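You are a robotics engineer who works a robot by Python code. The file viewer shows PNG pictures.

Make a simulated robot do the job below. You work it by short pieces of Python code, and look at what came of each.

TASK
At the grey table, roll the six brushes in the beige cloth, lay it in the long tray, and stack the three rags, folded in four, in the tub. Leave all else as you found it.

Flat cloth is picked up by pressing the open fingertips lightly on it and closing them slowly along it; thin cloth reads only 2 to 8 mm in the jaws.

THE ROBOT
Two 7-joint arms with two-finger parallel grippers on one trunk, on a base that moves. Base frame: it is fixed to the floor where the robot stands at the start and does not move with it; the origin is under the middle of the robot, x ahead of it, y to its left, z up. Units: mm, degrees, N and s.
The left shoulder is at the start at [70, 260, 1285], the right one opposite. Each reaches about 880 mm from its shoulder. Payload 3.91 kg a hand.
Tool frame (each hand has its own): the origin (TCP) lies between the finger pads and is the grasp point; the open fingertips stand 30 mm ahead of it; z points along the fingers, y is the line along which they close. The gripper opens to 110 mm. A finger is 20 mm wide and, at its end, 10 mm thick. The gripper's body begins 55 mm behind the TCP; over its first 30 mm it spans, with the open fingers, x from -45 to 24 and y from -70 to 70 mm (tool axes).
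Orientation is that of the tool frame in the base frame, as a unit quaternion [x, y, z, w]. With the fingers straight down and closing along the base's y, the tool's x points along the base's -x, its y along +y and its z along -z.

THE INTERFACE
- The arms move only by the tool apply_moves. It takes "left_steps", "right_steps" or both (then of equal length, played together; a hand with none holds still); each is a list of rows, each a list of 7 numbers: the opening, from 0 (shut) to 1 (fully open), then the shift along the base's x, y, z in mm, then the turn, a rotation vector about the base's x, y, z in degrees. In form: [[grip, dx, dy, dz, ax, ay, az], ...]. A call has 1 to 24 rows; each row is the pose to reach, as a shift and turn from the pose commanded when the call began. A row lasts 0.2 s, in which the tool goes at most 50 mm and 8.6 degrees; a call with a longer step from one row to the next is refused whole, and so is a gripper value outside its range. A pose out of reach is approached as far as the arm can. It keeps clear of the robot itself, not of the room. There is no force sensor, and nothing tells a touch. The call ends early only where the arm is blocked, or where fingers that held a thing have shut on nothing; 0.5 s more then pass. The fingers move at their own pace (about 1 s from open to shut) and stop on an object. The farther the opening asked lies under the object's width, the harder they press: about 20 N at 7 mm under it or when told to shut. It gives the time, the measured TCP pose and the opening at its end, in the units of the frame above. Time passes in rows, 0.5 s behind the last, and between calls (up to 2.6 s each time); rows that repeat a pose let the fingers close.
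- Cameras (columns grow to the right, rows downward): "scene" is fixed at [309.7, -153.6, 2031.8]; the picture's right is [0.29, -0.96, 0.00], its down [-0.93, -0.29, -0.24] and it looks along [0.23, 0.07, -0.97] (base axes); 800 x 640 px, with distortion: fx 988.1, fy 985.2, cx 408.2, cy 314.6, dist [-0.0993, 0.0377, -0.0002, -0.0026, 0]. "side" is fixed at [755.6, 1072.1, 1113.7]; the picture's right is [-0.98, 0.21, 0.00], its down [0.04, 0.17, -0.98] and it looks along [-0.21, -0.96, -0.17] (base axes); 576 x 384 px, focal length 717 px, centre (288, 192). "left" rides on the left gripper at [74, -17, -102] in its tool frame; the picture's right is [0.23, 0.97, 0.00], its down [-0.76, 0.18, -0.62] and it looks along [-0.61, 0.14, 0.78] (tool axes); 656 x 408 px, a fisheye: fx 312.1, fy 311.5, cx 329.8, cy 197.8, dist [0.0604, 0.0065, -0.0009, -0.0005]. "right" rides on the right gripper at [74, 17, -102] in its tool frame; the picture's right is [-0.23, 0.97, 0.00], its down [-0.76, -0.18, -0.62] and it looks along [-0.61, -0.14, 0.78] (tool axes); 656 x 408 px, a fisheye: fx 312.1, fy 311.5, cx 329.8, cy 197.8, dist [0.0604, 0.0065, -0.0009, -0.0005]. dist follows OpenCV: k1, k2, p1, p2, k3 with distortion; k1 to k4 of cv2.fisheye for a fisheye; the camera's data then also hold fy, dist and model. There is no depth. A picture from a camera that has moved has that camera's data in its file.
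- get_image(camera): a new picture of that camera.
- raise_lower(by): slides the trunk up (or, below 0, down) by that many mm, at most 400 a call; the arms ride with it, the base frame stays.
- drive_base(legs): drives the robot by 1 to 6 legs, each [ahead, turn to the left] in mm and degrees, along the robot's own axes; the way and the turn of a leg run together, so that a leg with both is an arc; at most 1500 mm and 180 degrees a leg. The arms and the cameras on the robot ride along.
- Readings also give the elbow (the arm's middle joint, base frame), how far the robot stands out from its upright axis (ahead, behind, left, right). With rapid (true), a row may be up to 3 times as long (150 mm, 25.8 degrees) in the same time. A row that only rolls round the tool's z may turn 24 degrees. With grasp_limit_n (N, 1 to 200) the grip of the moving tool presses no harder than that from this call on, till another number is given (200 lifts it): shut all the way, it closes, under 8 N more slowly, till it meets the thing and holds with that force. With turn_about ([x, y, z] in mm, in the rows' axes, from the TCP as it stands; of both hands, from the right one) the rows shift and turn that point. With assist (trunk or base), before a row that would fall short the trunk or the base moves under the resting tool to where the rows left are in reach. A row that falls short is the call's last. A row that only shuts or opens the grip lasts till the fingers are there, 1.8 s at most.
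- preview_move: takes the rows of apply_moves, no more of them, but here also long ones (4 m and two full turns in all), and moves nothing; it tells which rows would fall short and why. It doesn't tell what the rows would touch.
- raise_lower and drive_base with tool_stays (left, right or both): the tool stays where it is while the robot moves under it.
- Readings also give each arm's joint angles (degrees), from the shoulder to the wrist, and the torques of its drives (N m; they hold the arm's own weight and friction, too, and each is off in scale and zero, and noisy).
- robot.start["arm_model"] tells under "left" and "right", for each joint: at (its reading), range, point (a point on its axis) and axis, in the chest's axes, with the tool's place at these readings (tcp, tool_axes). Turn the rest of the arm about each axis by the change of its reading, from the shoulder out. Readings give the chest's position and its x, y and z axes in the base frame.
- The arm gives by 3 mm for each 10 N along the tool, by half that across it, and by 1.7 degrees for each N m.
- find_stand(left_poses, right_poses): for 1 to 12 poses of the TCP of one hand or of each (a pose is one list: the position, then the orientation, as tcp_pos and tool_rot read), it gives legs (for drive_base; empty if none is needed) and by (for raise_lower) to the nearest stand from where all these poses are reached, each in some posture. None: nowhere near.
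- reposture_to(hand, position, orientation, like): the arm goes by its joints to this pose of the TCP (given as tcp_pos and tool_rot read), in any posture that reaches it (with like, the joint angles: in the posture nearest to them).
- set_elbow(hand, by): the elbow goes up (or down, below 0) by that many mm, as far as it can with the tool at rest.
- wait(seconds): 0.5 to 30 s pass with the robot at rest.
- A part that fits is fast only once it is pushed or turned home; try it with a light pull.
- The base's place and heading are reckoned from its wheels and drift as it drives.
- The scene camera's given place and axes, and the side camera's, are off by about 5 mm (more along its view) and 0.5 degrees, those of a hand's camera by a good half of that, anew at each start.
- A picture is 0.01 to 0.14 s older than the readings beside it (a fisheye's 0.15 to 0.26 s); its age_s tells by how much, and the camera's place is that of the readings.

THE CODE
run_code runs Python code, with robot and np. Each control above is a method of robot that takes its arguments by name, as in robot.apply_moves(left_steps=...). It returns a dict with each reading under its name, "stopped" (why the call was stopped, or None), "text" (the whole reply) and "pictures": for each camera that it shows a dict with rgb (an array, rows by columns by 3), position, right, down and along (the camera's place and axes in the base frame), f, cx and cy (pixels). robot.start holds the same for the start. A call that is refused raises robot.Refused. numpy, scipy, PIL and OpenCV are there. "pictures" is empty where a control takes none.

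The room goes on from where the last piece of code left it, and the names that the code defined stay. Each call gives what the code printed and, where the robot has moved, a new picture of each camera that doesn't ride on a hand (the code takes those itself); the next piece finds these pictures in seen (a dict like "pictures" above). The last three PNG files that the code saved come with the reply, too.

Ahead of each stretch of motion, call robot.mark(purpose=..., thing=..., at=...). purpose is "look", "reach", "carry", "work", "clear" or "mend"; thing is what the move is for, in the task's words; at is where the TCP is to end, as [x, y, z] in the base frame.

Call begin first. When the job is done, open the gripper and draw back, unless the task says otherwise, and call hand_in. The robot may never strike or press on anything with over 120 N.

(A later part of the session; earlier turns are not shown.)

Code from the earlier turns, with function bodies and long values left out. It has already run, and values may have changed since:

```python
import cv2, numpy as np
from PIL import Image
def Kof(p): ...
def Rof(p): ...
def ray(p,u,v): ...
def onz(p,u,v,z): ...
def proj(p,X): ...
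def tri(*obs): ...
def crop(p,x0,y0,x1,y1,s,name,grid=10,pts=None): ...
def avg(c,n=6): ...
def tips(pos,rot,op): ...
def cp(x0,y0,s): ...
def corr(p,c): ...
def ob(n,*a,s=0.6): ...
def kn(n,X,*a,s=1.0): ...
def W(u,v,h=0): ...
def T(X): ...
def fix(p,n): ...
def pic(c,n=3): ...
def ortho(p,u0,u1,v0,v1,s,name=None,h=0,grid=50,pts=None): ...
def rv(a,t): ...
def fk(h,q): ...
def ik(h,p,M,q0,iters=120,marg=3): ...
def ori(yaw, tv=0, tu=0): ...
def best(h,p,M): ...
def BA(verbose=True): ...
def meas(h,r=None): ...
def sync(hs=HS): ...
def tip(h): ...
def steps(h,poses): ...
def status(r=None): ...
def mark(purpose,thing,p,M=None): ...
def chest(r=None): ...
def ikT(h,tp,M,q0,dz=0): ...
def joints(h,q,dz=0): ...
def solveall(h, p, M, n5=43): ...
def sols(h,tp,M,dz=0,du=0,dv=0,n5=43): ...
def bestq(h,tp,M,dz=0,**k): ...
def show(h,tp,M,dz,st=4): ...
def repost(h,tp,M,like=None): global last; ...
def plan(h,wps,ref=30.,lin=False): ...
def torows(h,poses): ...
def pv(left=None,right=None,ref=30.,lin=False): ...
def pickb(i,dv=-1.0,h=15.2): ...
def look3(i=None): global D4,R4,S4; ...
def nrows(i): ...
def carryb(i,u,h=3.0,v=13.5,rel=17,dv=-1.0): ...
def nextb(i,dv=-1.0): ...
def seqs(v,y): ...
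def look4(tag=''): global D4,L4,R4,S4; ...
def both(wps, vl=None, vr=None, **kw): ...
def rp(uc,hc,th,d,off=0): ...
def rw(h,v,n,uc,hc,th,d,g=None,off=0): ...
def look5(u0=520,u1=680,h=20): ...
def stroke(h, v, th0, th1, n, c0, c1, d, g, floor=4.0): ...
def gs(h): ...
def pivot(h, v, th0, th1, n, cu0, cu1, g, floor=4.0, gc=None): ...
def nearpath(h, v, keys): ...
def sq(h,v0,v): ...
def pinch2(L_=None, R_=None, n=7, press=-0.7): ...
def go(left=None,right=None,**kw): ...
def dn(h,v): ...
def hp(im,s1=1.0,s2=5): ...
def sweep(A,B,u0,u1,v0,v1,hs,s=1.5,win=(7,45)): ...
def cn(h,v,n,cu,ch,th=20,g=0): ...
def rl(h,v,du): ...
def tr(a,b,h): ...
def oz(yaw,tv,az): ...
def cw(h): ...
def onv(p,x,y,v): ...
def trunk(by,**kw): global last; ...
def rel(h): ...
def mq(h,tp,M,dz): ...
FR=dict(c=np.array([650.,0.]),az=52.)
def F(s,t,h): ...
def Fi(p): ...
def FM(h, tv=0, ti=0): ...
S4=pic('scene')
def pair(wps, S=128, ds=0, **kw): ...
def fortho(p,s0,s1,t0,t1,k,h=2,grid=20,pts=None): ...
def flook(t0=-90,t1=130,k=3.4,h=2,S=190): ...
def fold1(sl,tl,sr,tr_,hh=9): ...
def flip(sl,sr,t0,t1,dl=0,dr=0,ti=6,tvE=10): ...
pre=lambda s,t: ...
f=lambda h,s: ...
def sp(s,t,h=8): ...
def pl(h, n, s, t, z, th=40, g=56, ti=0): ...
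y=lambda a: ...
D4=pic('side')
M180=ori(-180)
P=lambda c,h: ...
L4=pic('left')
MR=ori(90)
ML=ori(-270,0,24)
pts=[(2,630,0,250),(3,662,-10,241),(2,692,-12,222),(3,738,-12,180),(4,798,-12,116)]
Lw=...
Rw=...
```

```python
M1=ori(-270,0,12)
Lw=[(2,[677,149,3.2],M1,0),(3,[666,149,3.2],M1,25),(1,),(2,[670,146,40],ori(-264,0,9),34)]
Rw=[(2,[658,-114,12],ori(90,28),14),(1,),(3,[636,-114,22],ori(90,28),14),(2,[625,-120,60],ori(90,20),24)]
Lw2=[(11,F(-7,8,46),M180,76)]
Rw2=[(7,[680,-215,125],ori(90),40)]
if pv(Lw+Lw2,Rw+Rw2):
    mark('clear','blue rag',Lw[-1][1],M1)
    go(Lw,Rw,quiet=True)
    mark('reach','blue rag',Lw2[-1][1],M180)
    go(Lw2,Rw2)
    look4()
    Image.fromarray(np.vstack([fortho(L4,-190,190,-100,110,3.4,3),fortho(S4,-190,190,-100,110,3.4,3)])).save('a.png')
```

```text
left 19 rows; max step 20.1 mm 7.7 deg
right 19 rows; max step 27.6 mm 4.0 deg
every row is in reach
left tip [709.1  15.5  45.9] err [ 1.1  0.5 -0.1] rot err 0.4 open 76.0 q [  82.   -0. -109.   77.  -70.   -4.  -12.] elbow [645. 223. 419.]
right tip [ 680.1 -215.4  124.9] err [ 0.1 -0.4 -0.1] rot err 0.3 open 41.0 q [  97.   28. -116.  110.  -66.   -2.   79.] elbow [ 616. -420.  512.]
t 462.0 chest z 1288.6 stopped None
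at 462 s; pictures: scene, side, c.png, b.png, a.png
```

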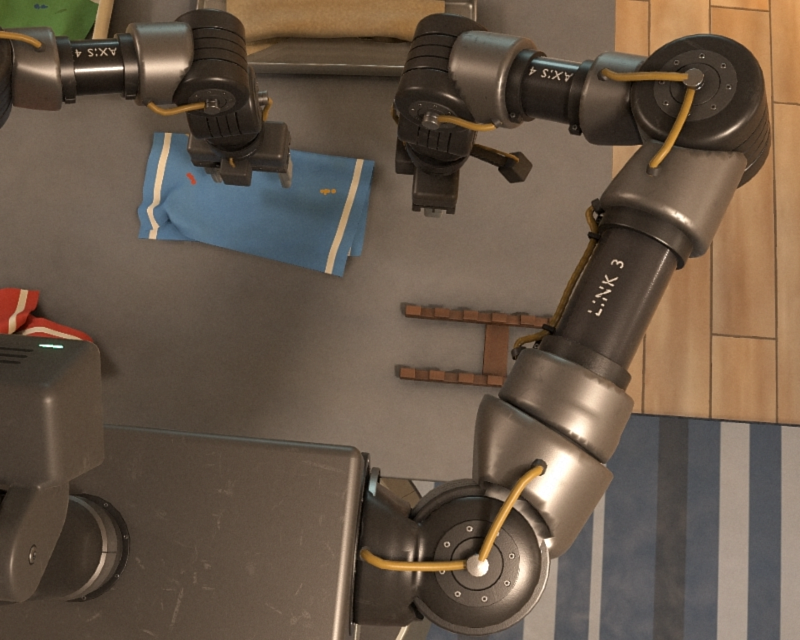

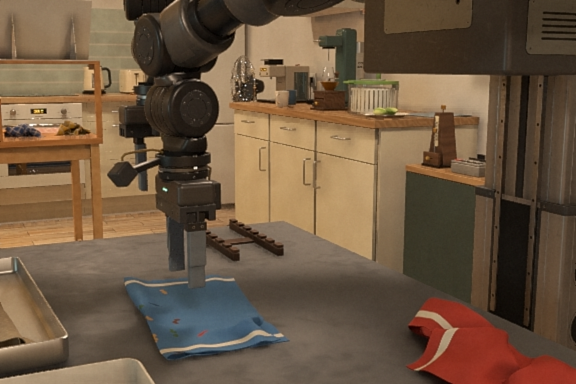

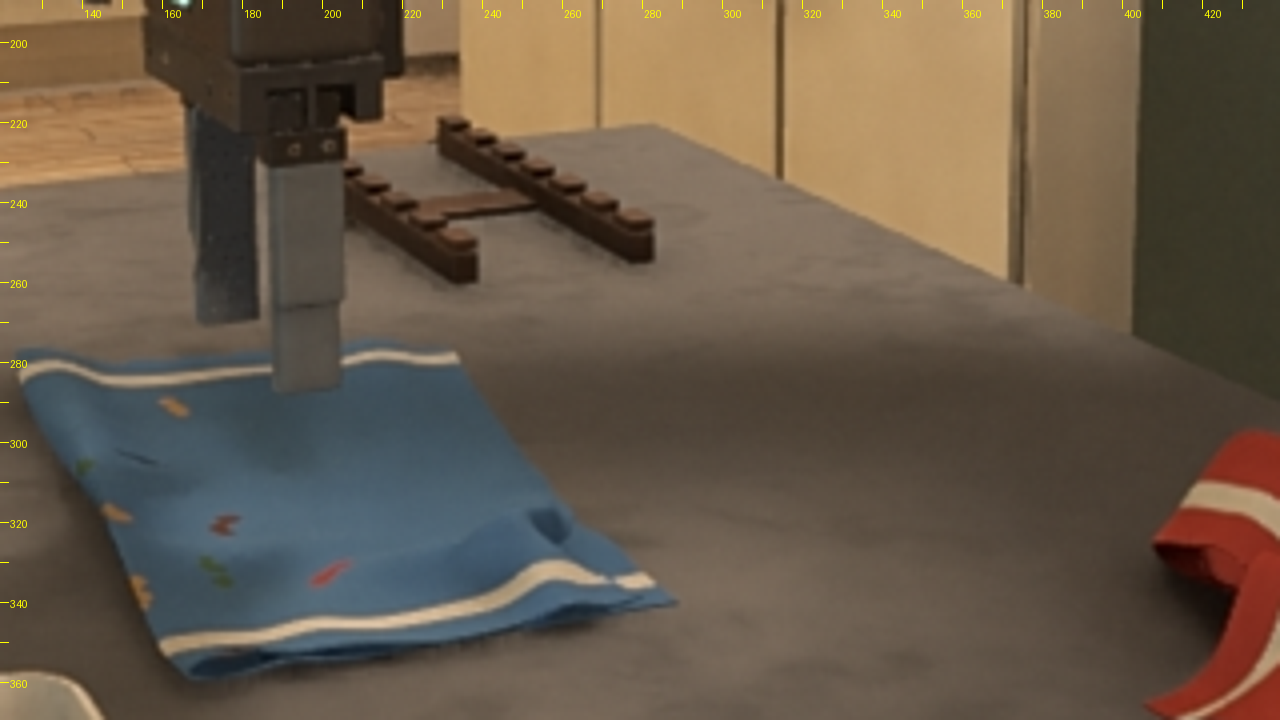

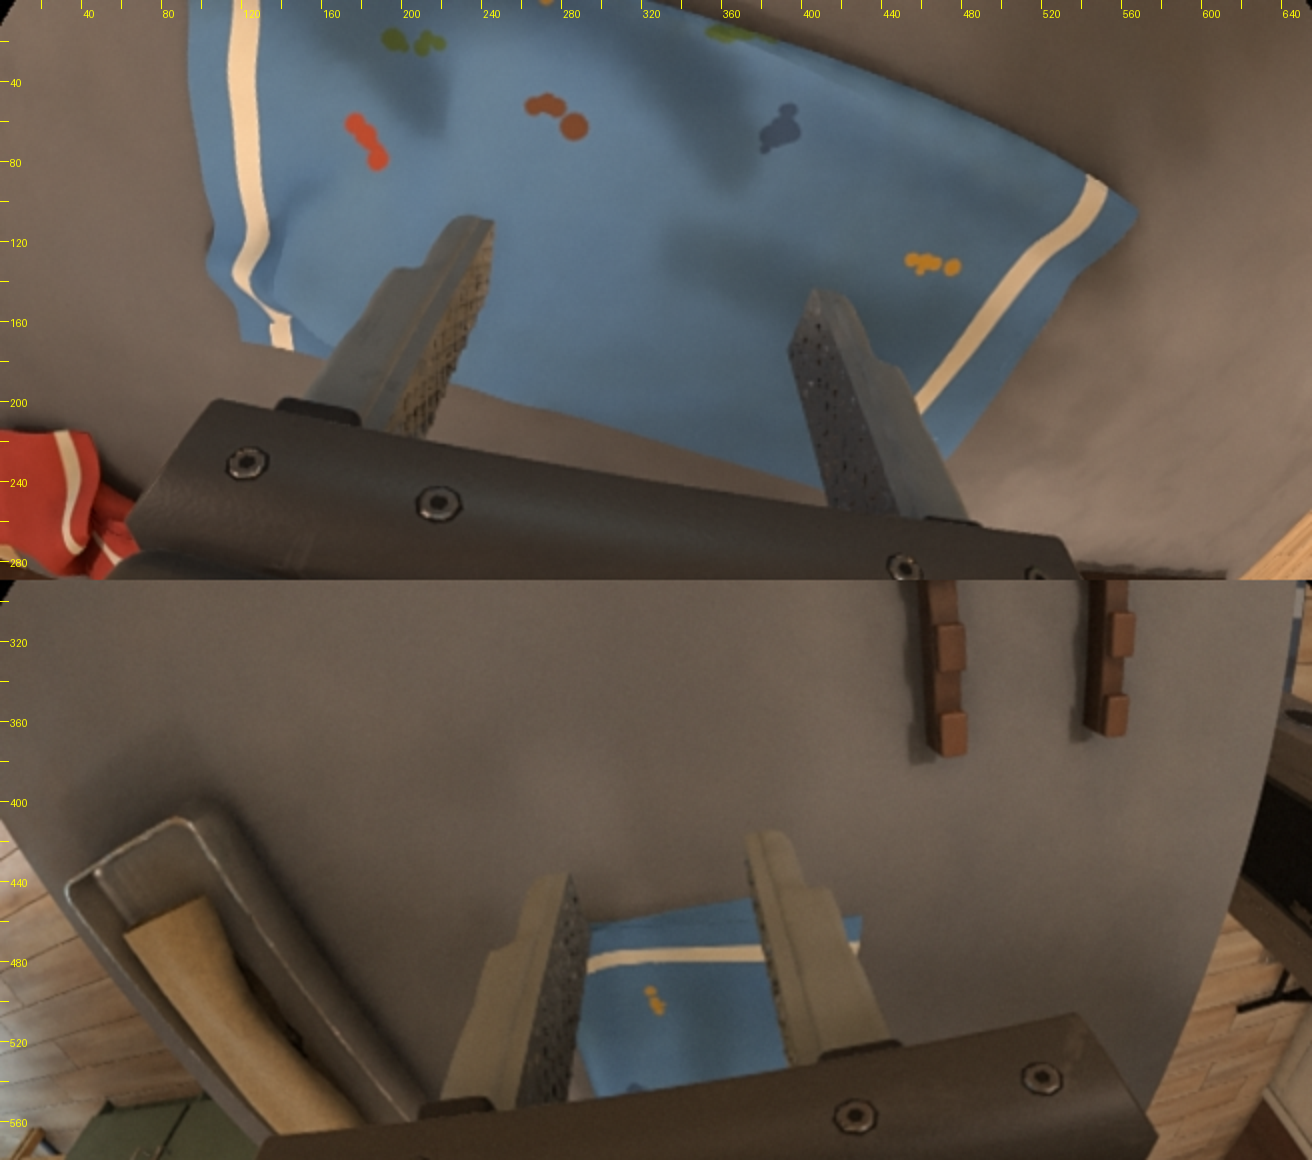

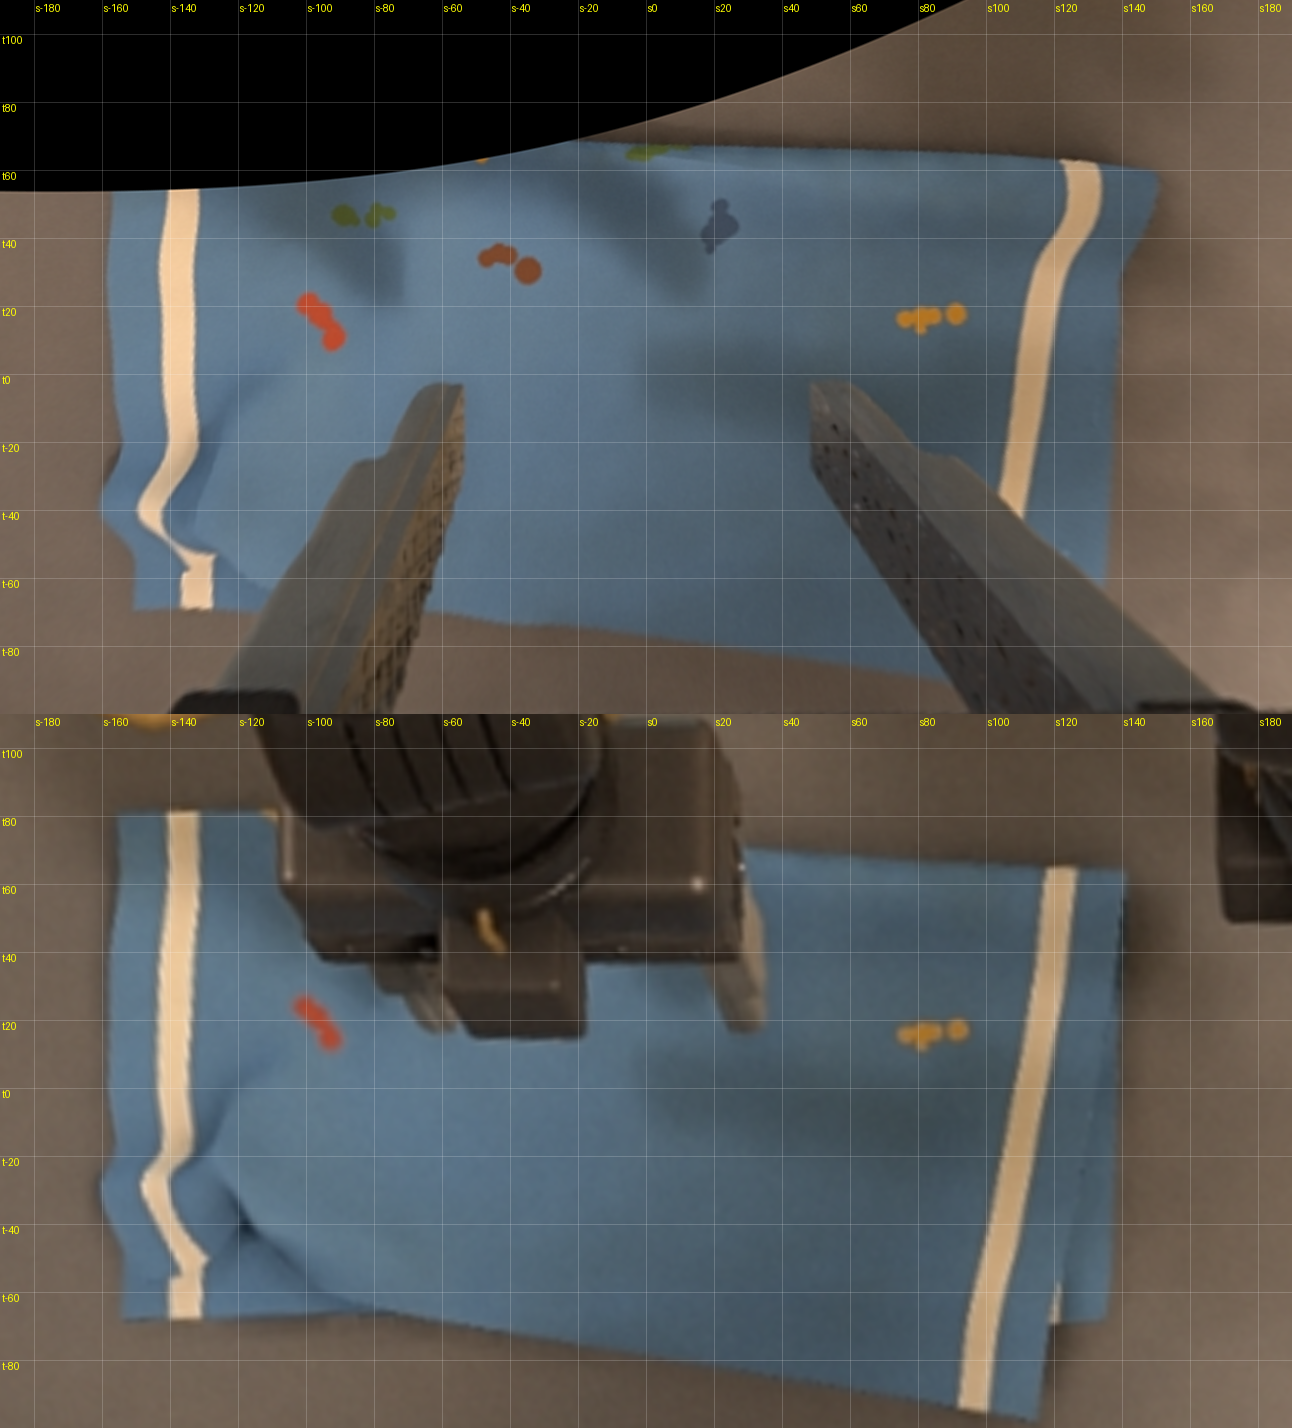

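```python
def two(n,f,h,tv=1.1):
    n=np.array(n,float);f=np.array(f,float);c=(n+f)/2;d=f-n
    return F(c[0],c[1],h),oz(90,tv,np.degrees(np.arctan2(-d[0],d[1]))),np.linalg.norm(d)-10
n0=(132,-60);f0=(121,-8);f1=(128,19)
Rw=[(4,*two(n0,f0,30)),(2,*two(n0,f0,7)),(2,*two(n0,f0,0.0)),(4,*two(n0,f1,0.0)),(1,)]
Lw=[(4,F(-62,8,52),M180,76)]
if pv(Lw,Rw):
    mark('mend','blue rag',Rw[-2][1],Rw[-2][2])
    go(Lw,Rw)
    look4(); flook(-110,130,3.0)
```

```text
left 13 rows; max step 13.8 mm 0.0 deg
right 13 rows; max step 48.5 mm 3.0 deg
every row is in reach
left tip [709.4  69.9  52.6] err [ 1.4 -0.1  0.6] rot err 0.4 open 76.0 q [  83.    8. -109.   85.  -70.   -5.  -13.] elbow [646. 277. 426.]
right tip [ 678.6 -122.     2.4] err [-0.9  0.   2.4] rot err 0.6 open 69.4 q [  82.   12. -120.   92.  -59.  -10.   76.] elbow [ 641. -318.  416.]
t 465.3 chest z 1288.6 stopped None
at 465 s; pictures: scene, side, c.png, b.png, a.png
```

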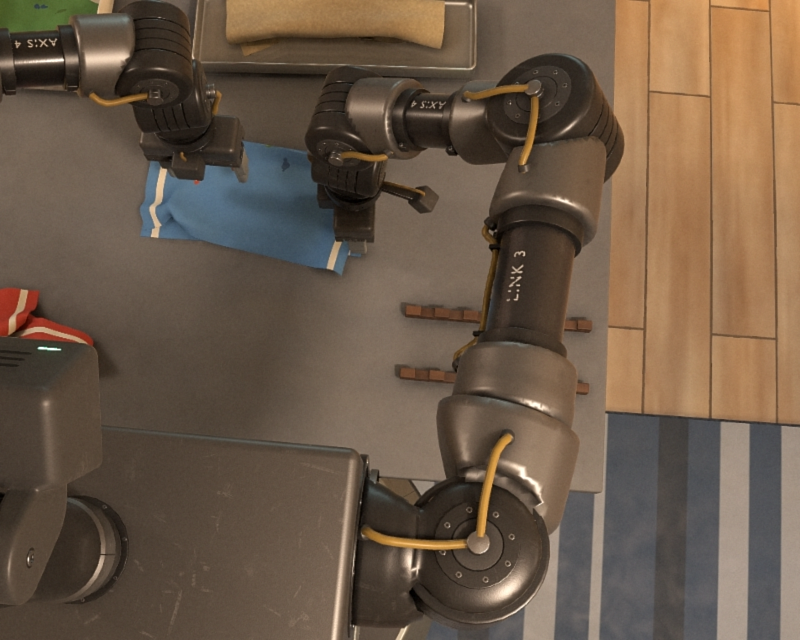

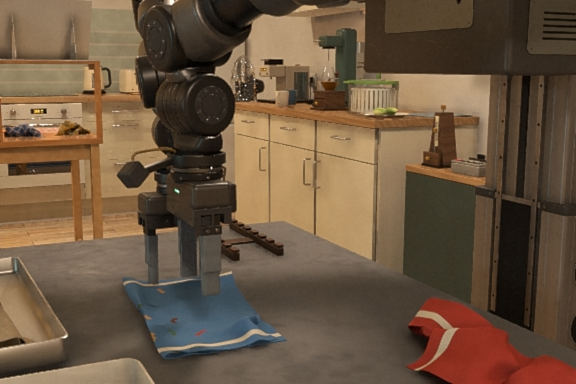

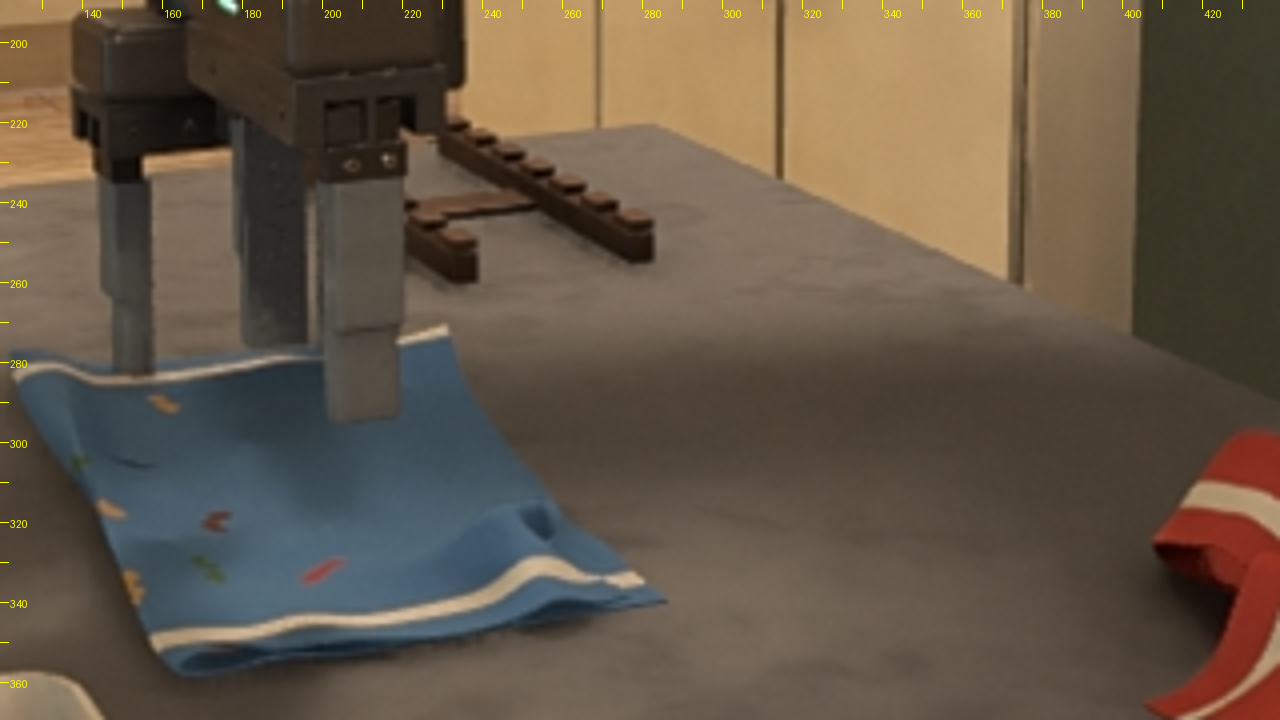

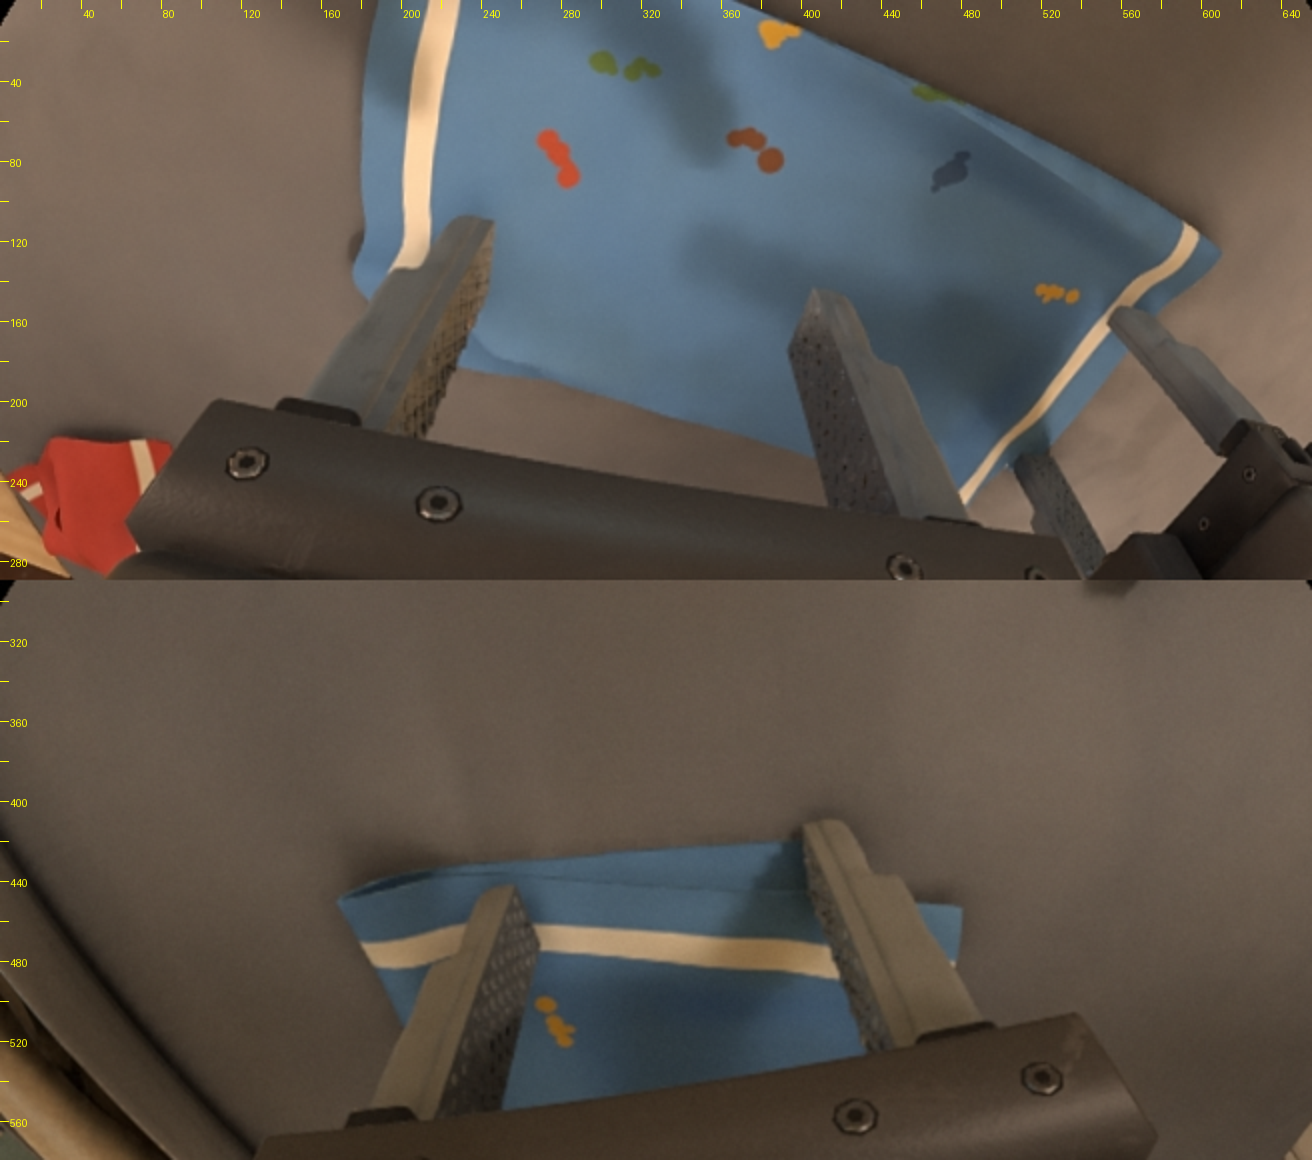

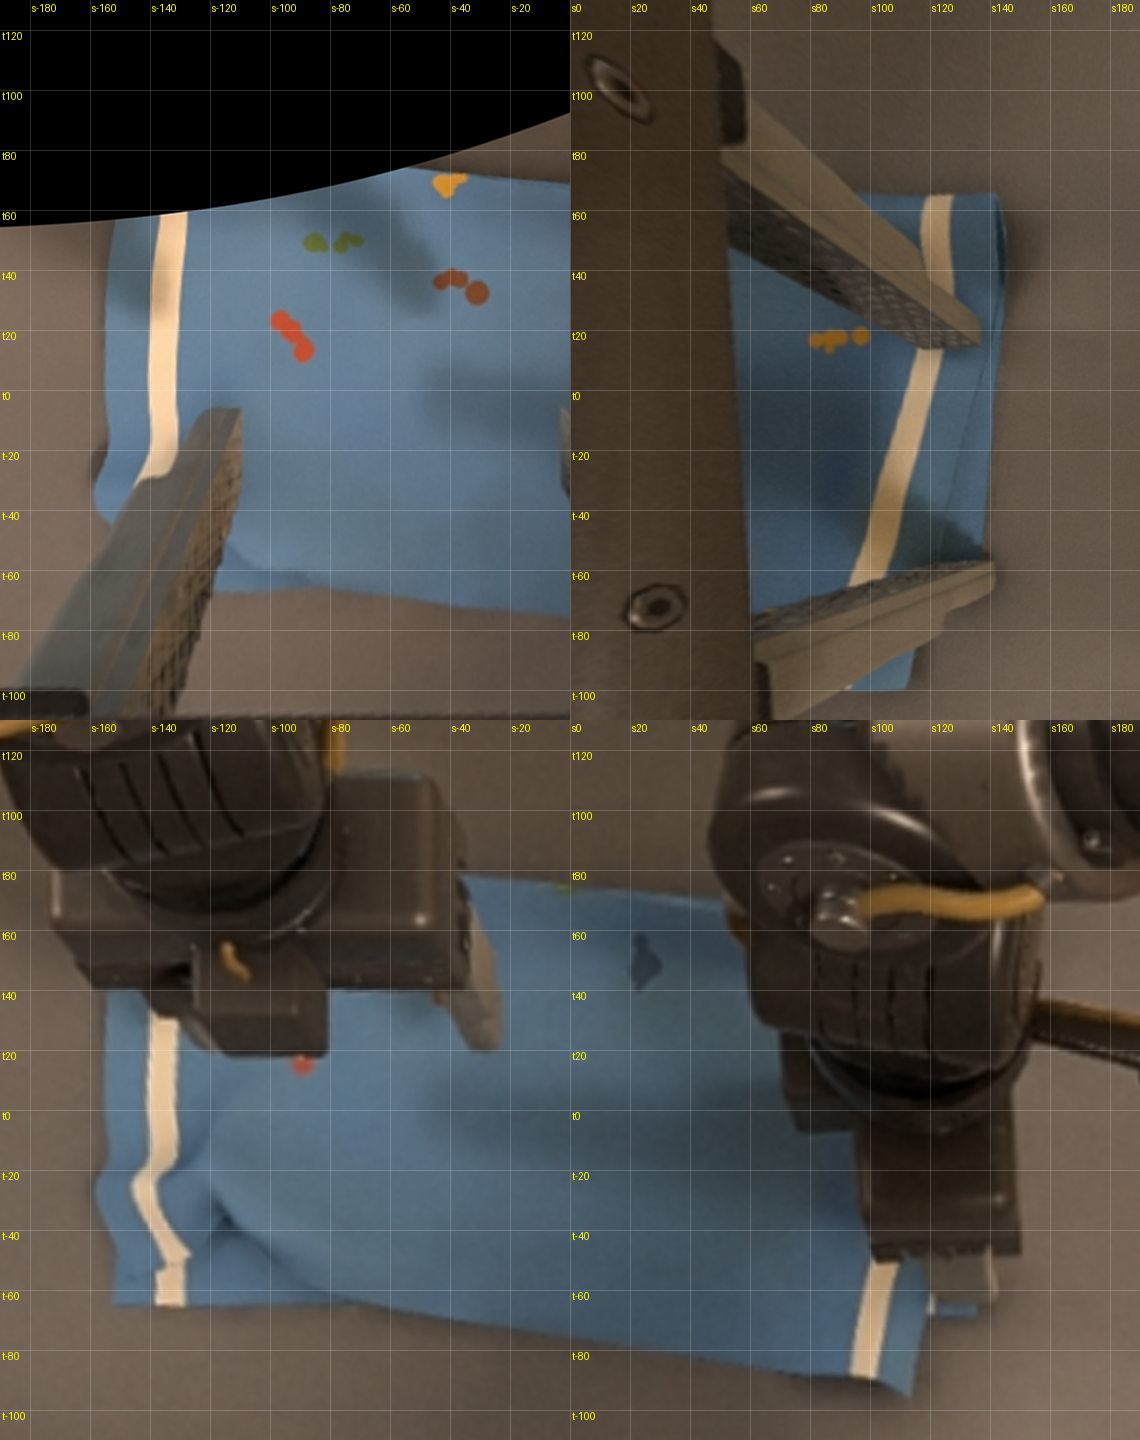

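```python
MF=ori(-183.5)
Rw=[(2,F(134,-20,35),ori(92),60),(5,[680,-215,125],ori(90),40)]
Lw=[(2,),(3,F(-11,1,22),MF,76),(1,F(-9,0,8),MF,76),(2,F(-9,0,0.4),MF,76)]
if pv(Lw,Rw):
    mark('reach','blue rag',Lw[-1][1],MF)
    go(Lw,Rw,quiet=True)
    mark('work','blue rag',Lw[-1][1],MF)
    go([(8,None,None,0),(1,),(2,F(-9,0,4),MF,0),(1,)])
    look4()
    crop(L4,200,0,480,260,5,'b.png')
    crop(S4,130,100,380,280,5,'a.png')
```

```text
left 8 rows; max step 26.8 mm 1.2 deg
right 8 rows; max step 32.9 mm 0.7 deg
every row is in reach
left tip [701.6  16.4   4.3] err [ 1.6 -0.6  0.3] rot err 0.4 open 11.7 q [  78.   -1. -111.   74.  -67.   -6.  -17.] elbow [638. 219. 391.]
right tip [ 680.  -215.7  124.5] err [ 0.  -0.7 -0.5] rot err 0.3 open 40.6 q [  97.   28. -116.  110.  -66.   -2.   80.] elbow [ 616. -422.  509.]
t 472.0 chest z 1288.3 stopped None
at 472 s; pictures: scene, side, c.png, b.png, a.png
```

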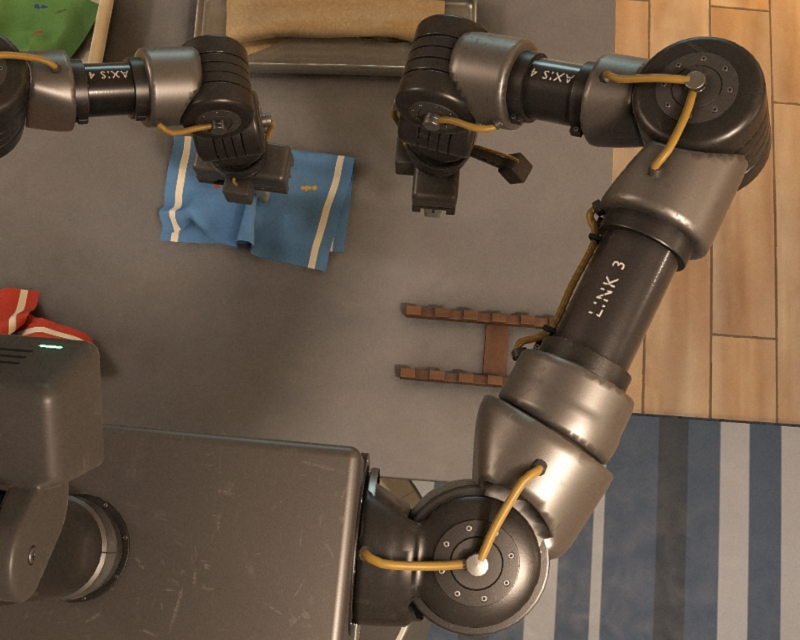

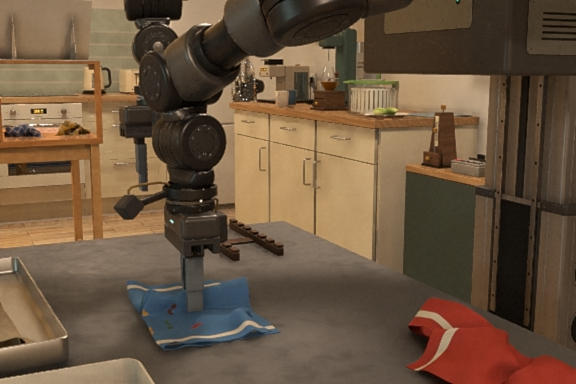

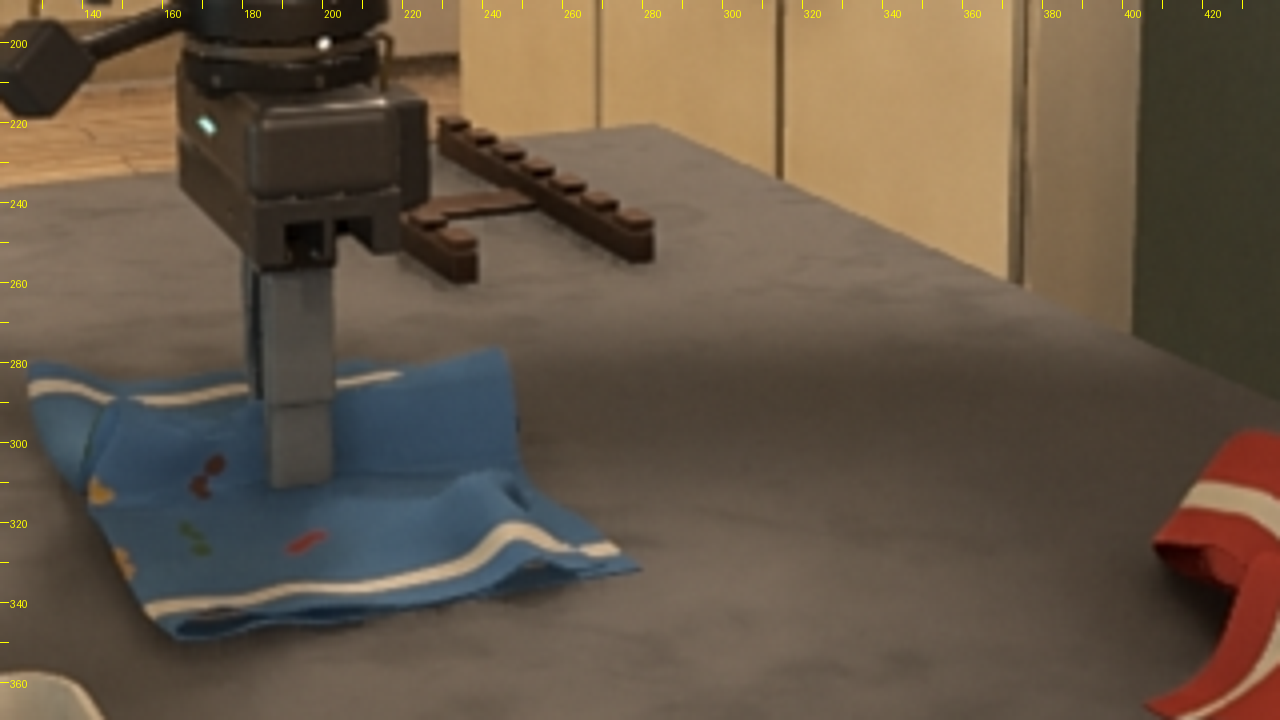

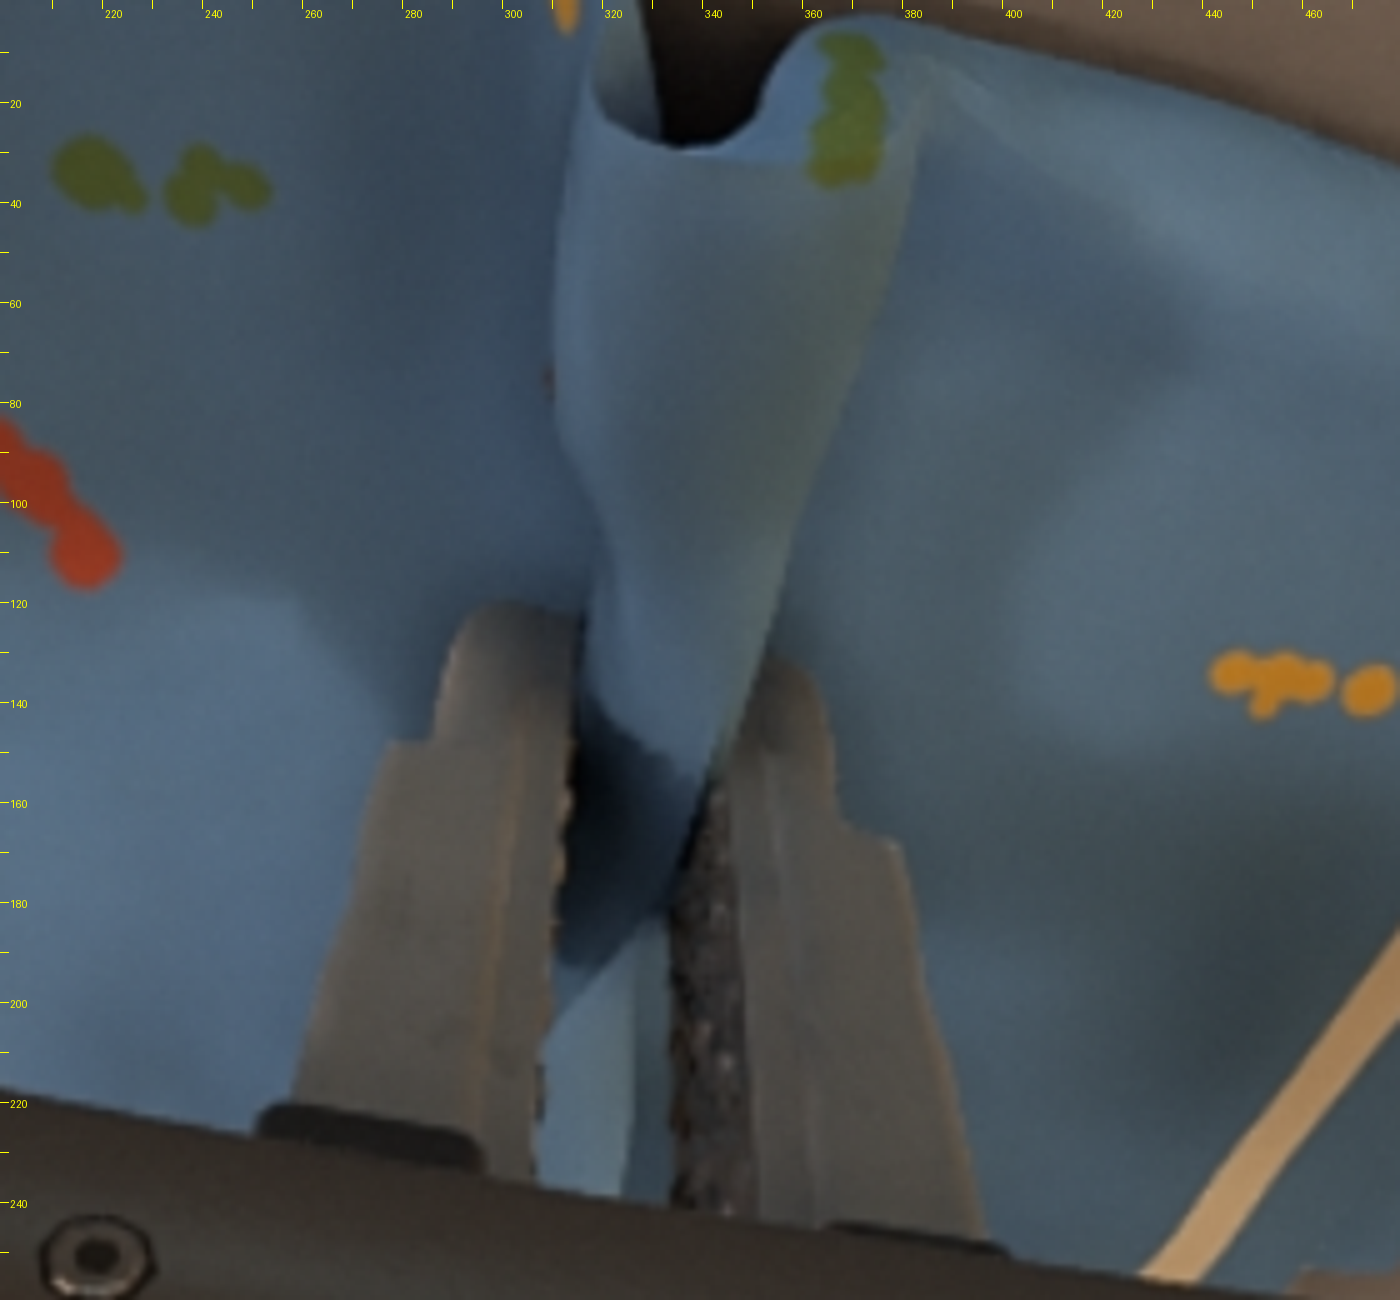

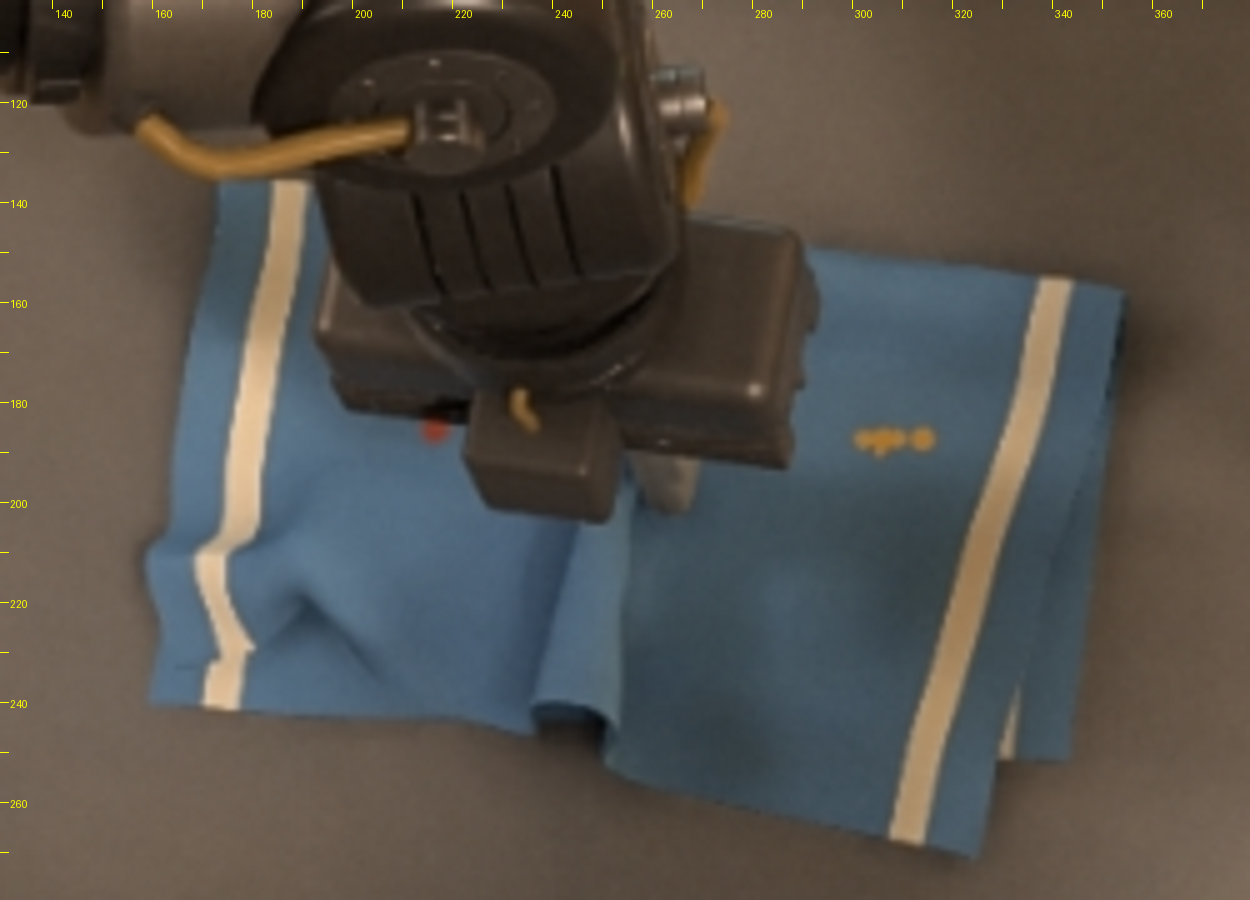

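```python
Image.fromarray(np.vstack([fortho(L4,-150,140,-100,90,4.4,3,10),fortho(S4,-150,140,-100,90,4.4,3,10)])).save('a.png')
print(Fi(tip('left')))
```

```text
[-9.  0.  4.]
at 472 s; pictures: a.png
```

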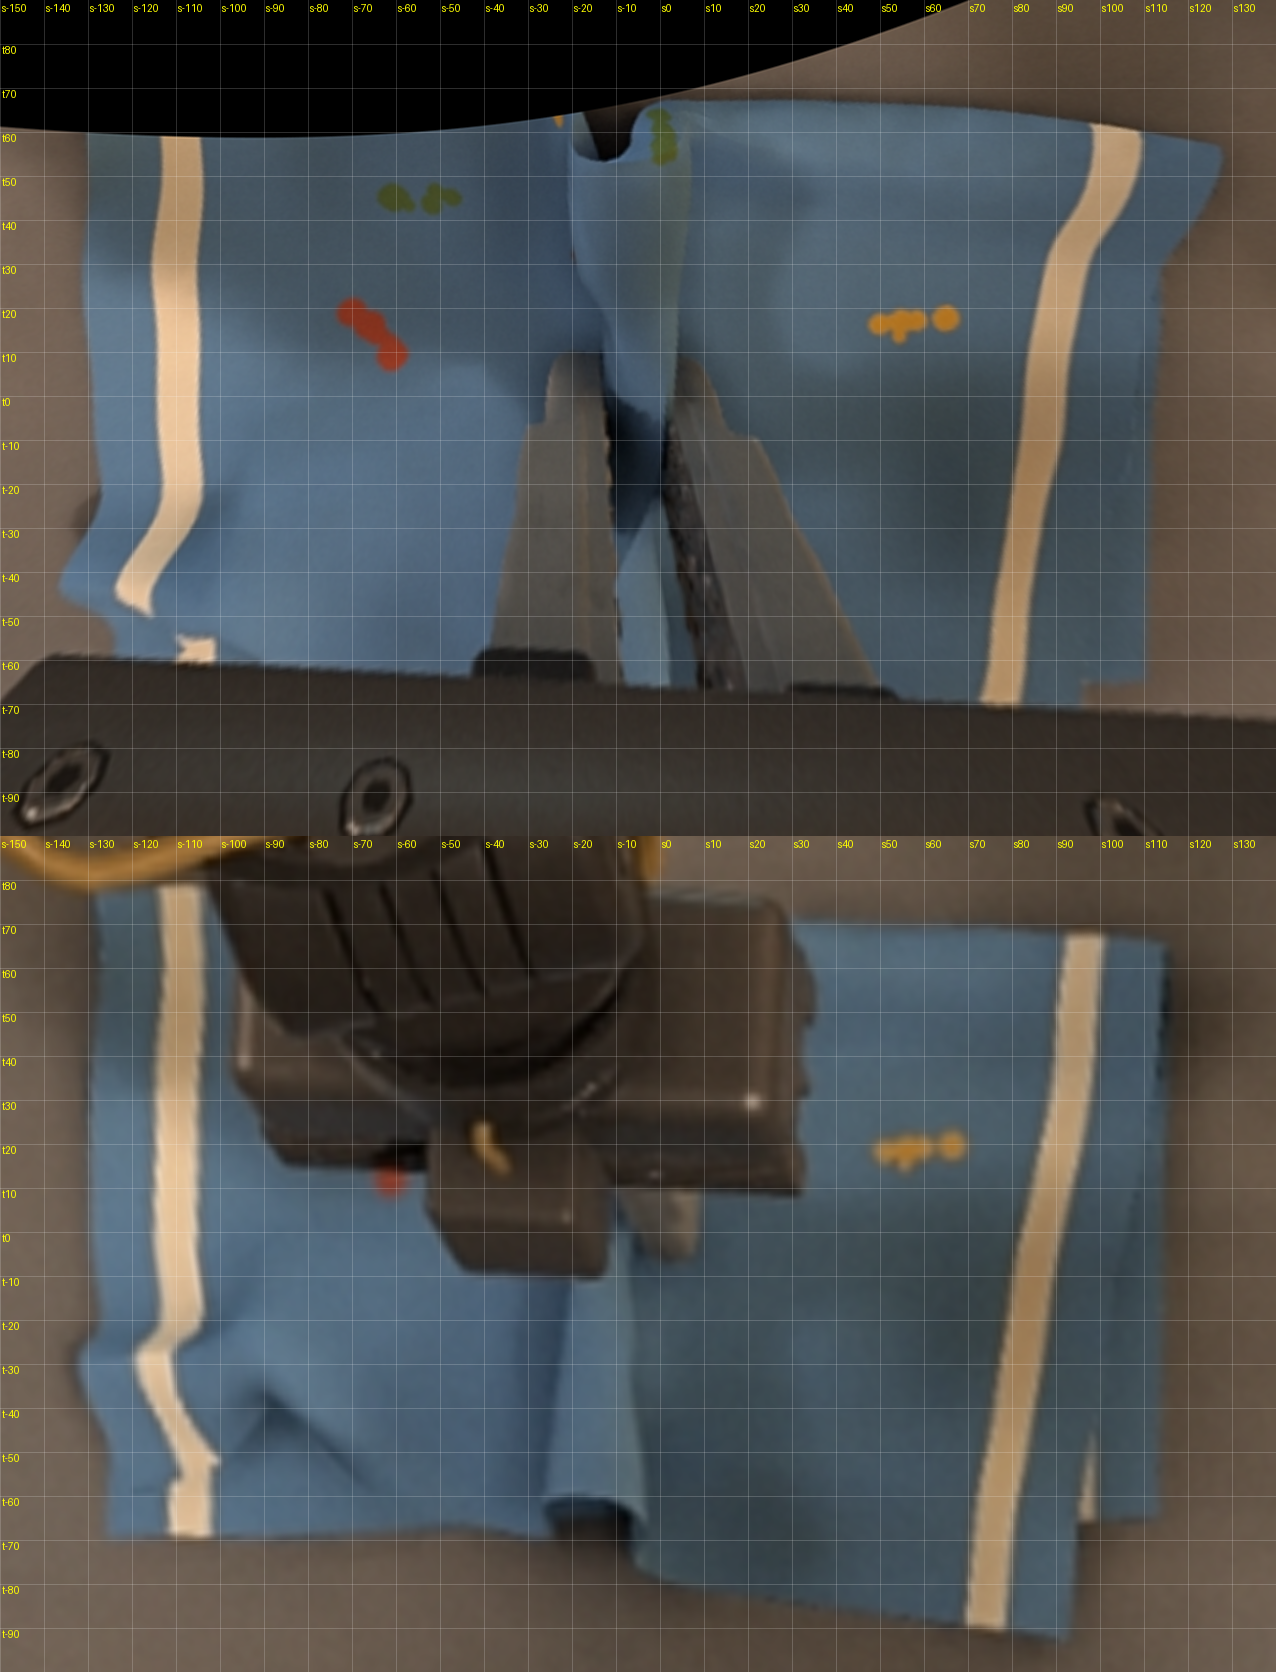

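```python
mark('mend','blue rag',F(-17,0.5,0.4),MF)
go([(2,F(-17.5,0.5,5.5),MF,31),(1,),(2,F(-17.5,0.5,0.4),MF,31)],quiet=True)
La=pic('left')
go([(4,None,None,0),(1,),(2,F(-17.5,0.5,4),MF,0),(1,)])
look4()
Image.fromarray(np.vstack([fortho(La,-150,140,-60,70,4.4,3,10),fortho(L4,-150,140,-60,70,4.4,3,10)])).save('b.png')
crop(S4,130,100,380,280,5,'a.png')
```

```text
left tip [702.8  23.5   6.8] err [ 2.3 -2.   2.8] rot err 0.4 open 6.6 q [  78.    0. -111.   75.  -67.   -6.  -18.] elbow [640. 226. 393.]
right tip [ 679.7 -215.9  124.5] err [-0.3 -0.9 -0.5] rot err 0.3 open 40.6 q [  97.   28. -116.  110.  -66.   -2.   80.] elbow [ 616. -422.  509.]
t 475.8 chest z 1288.3 stopped None
at 476 s; pictures: scene, side, c.png, b.png, a.png
```

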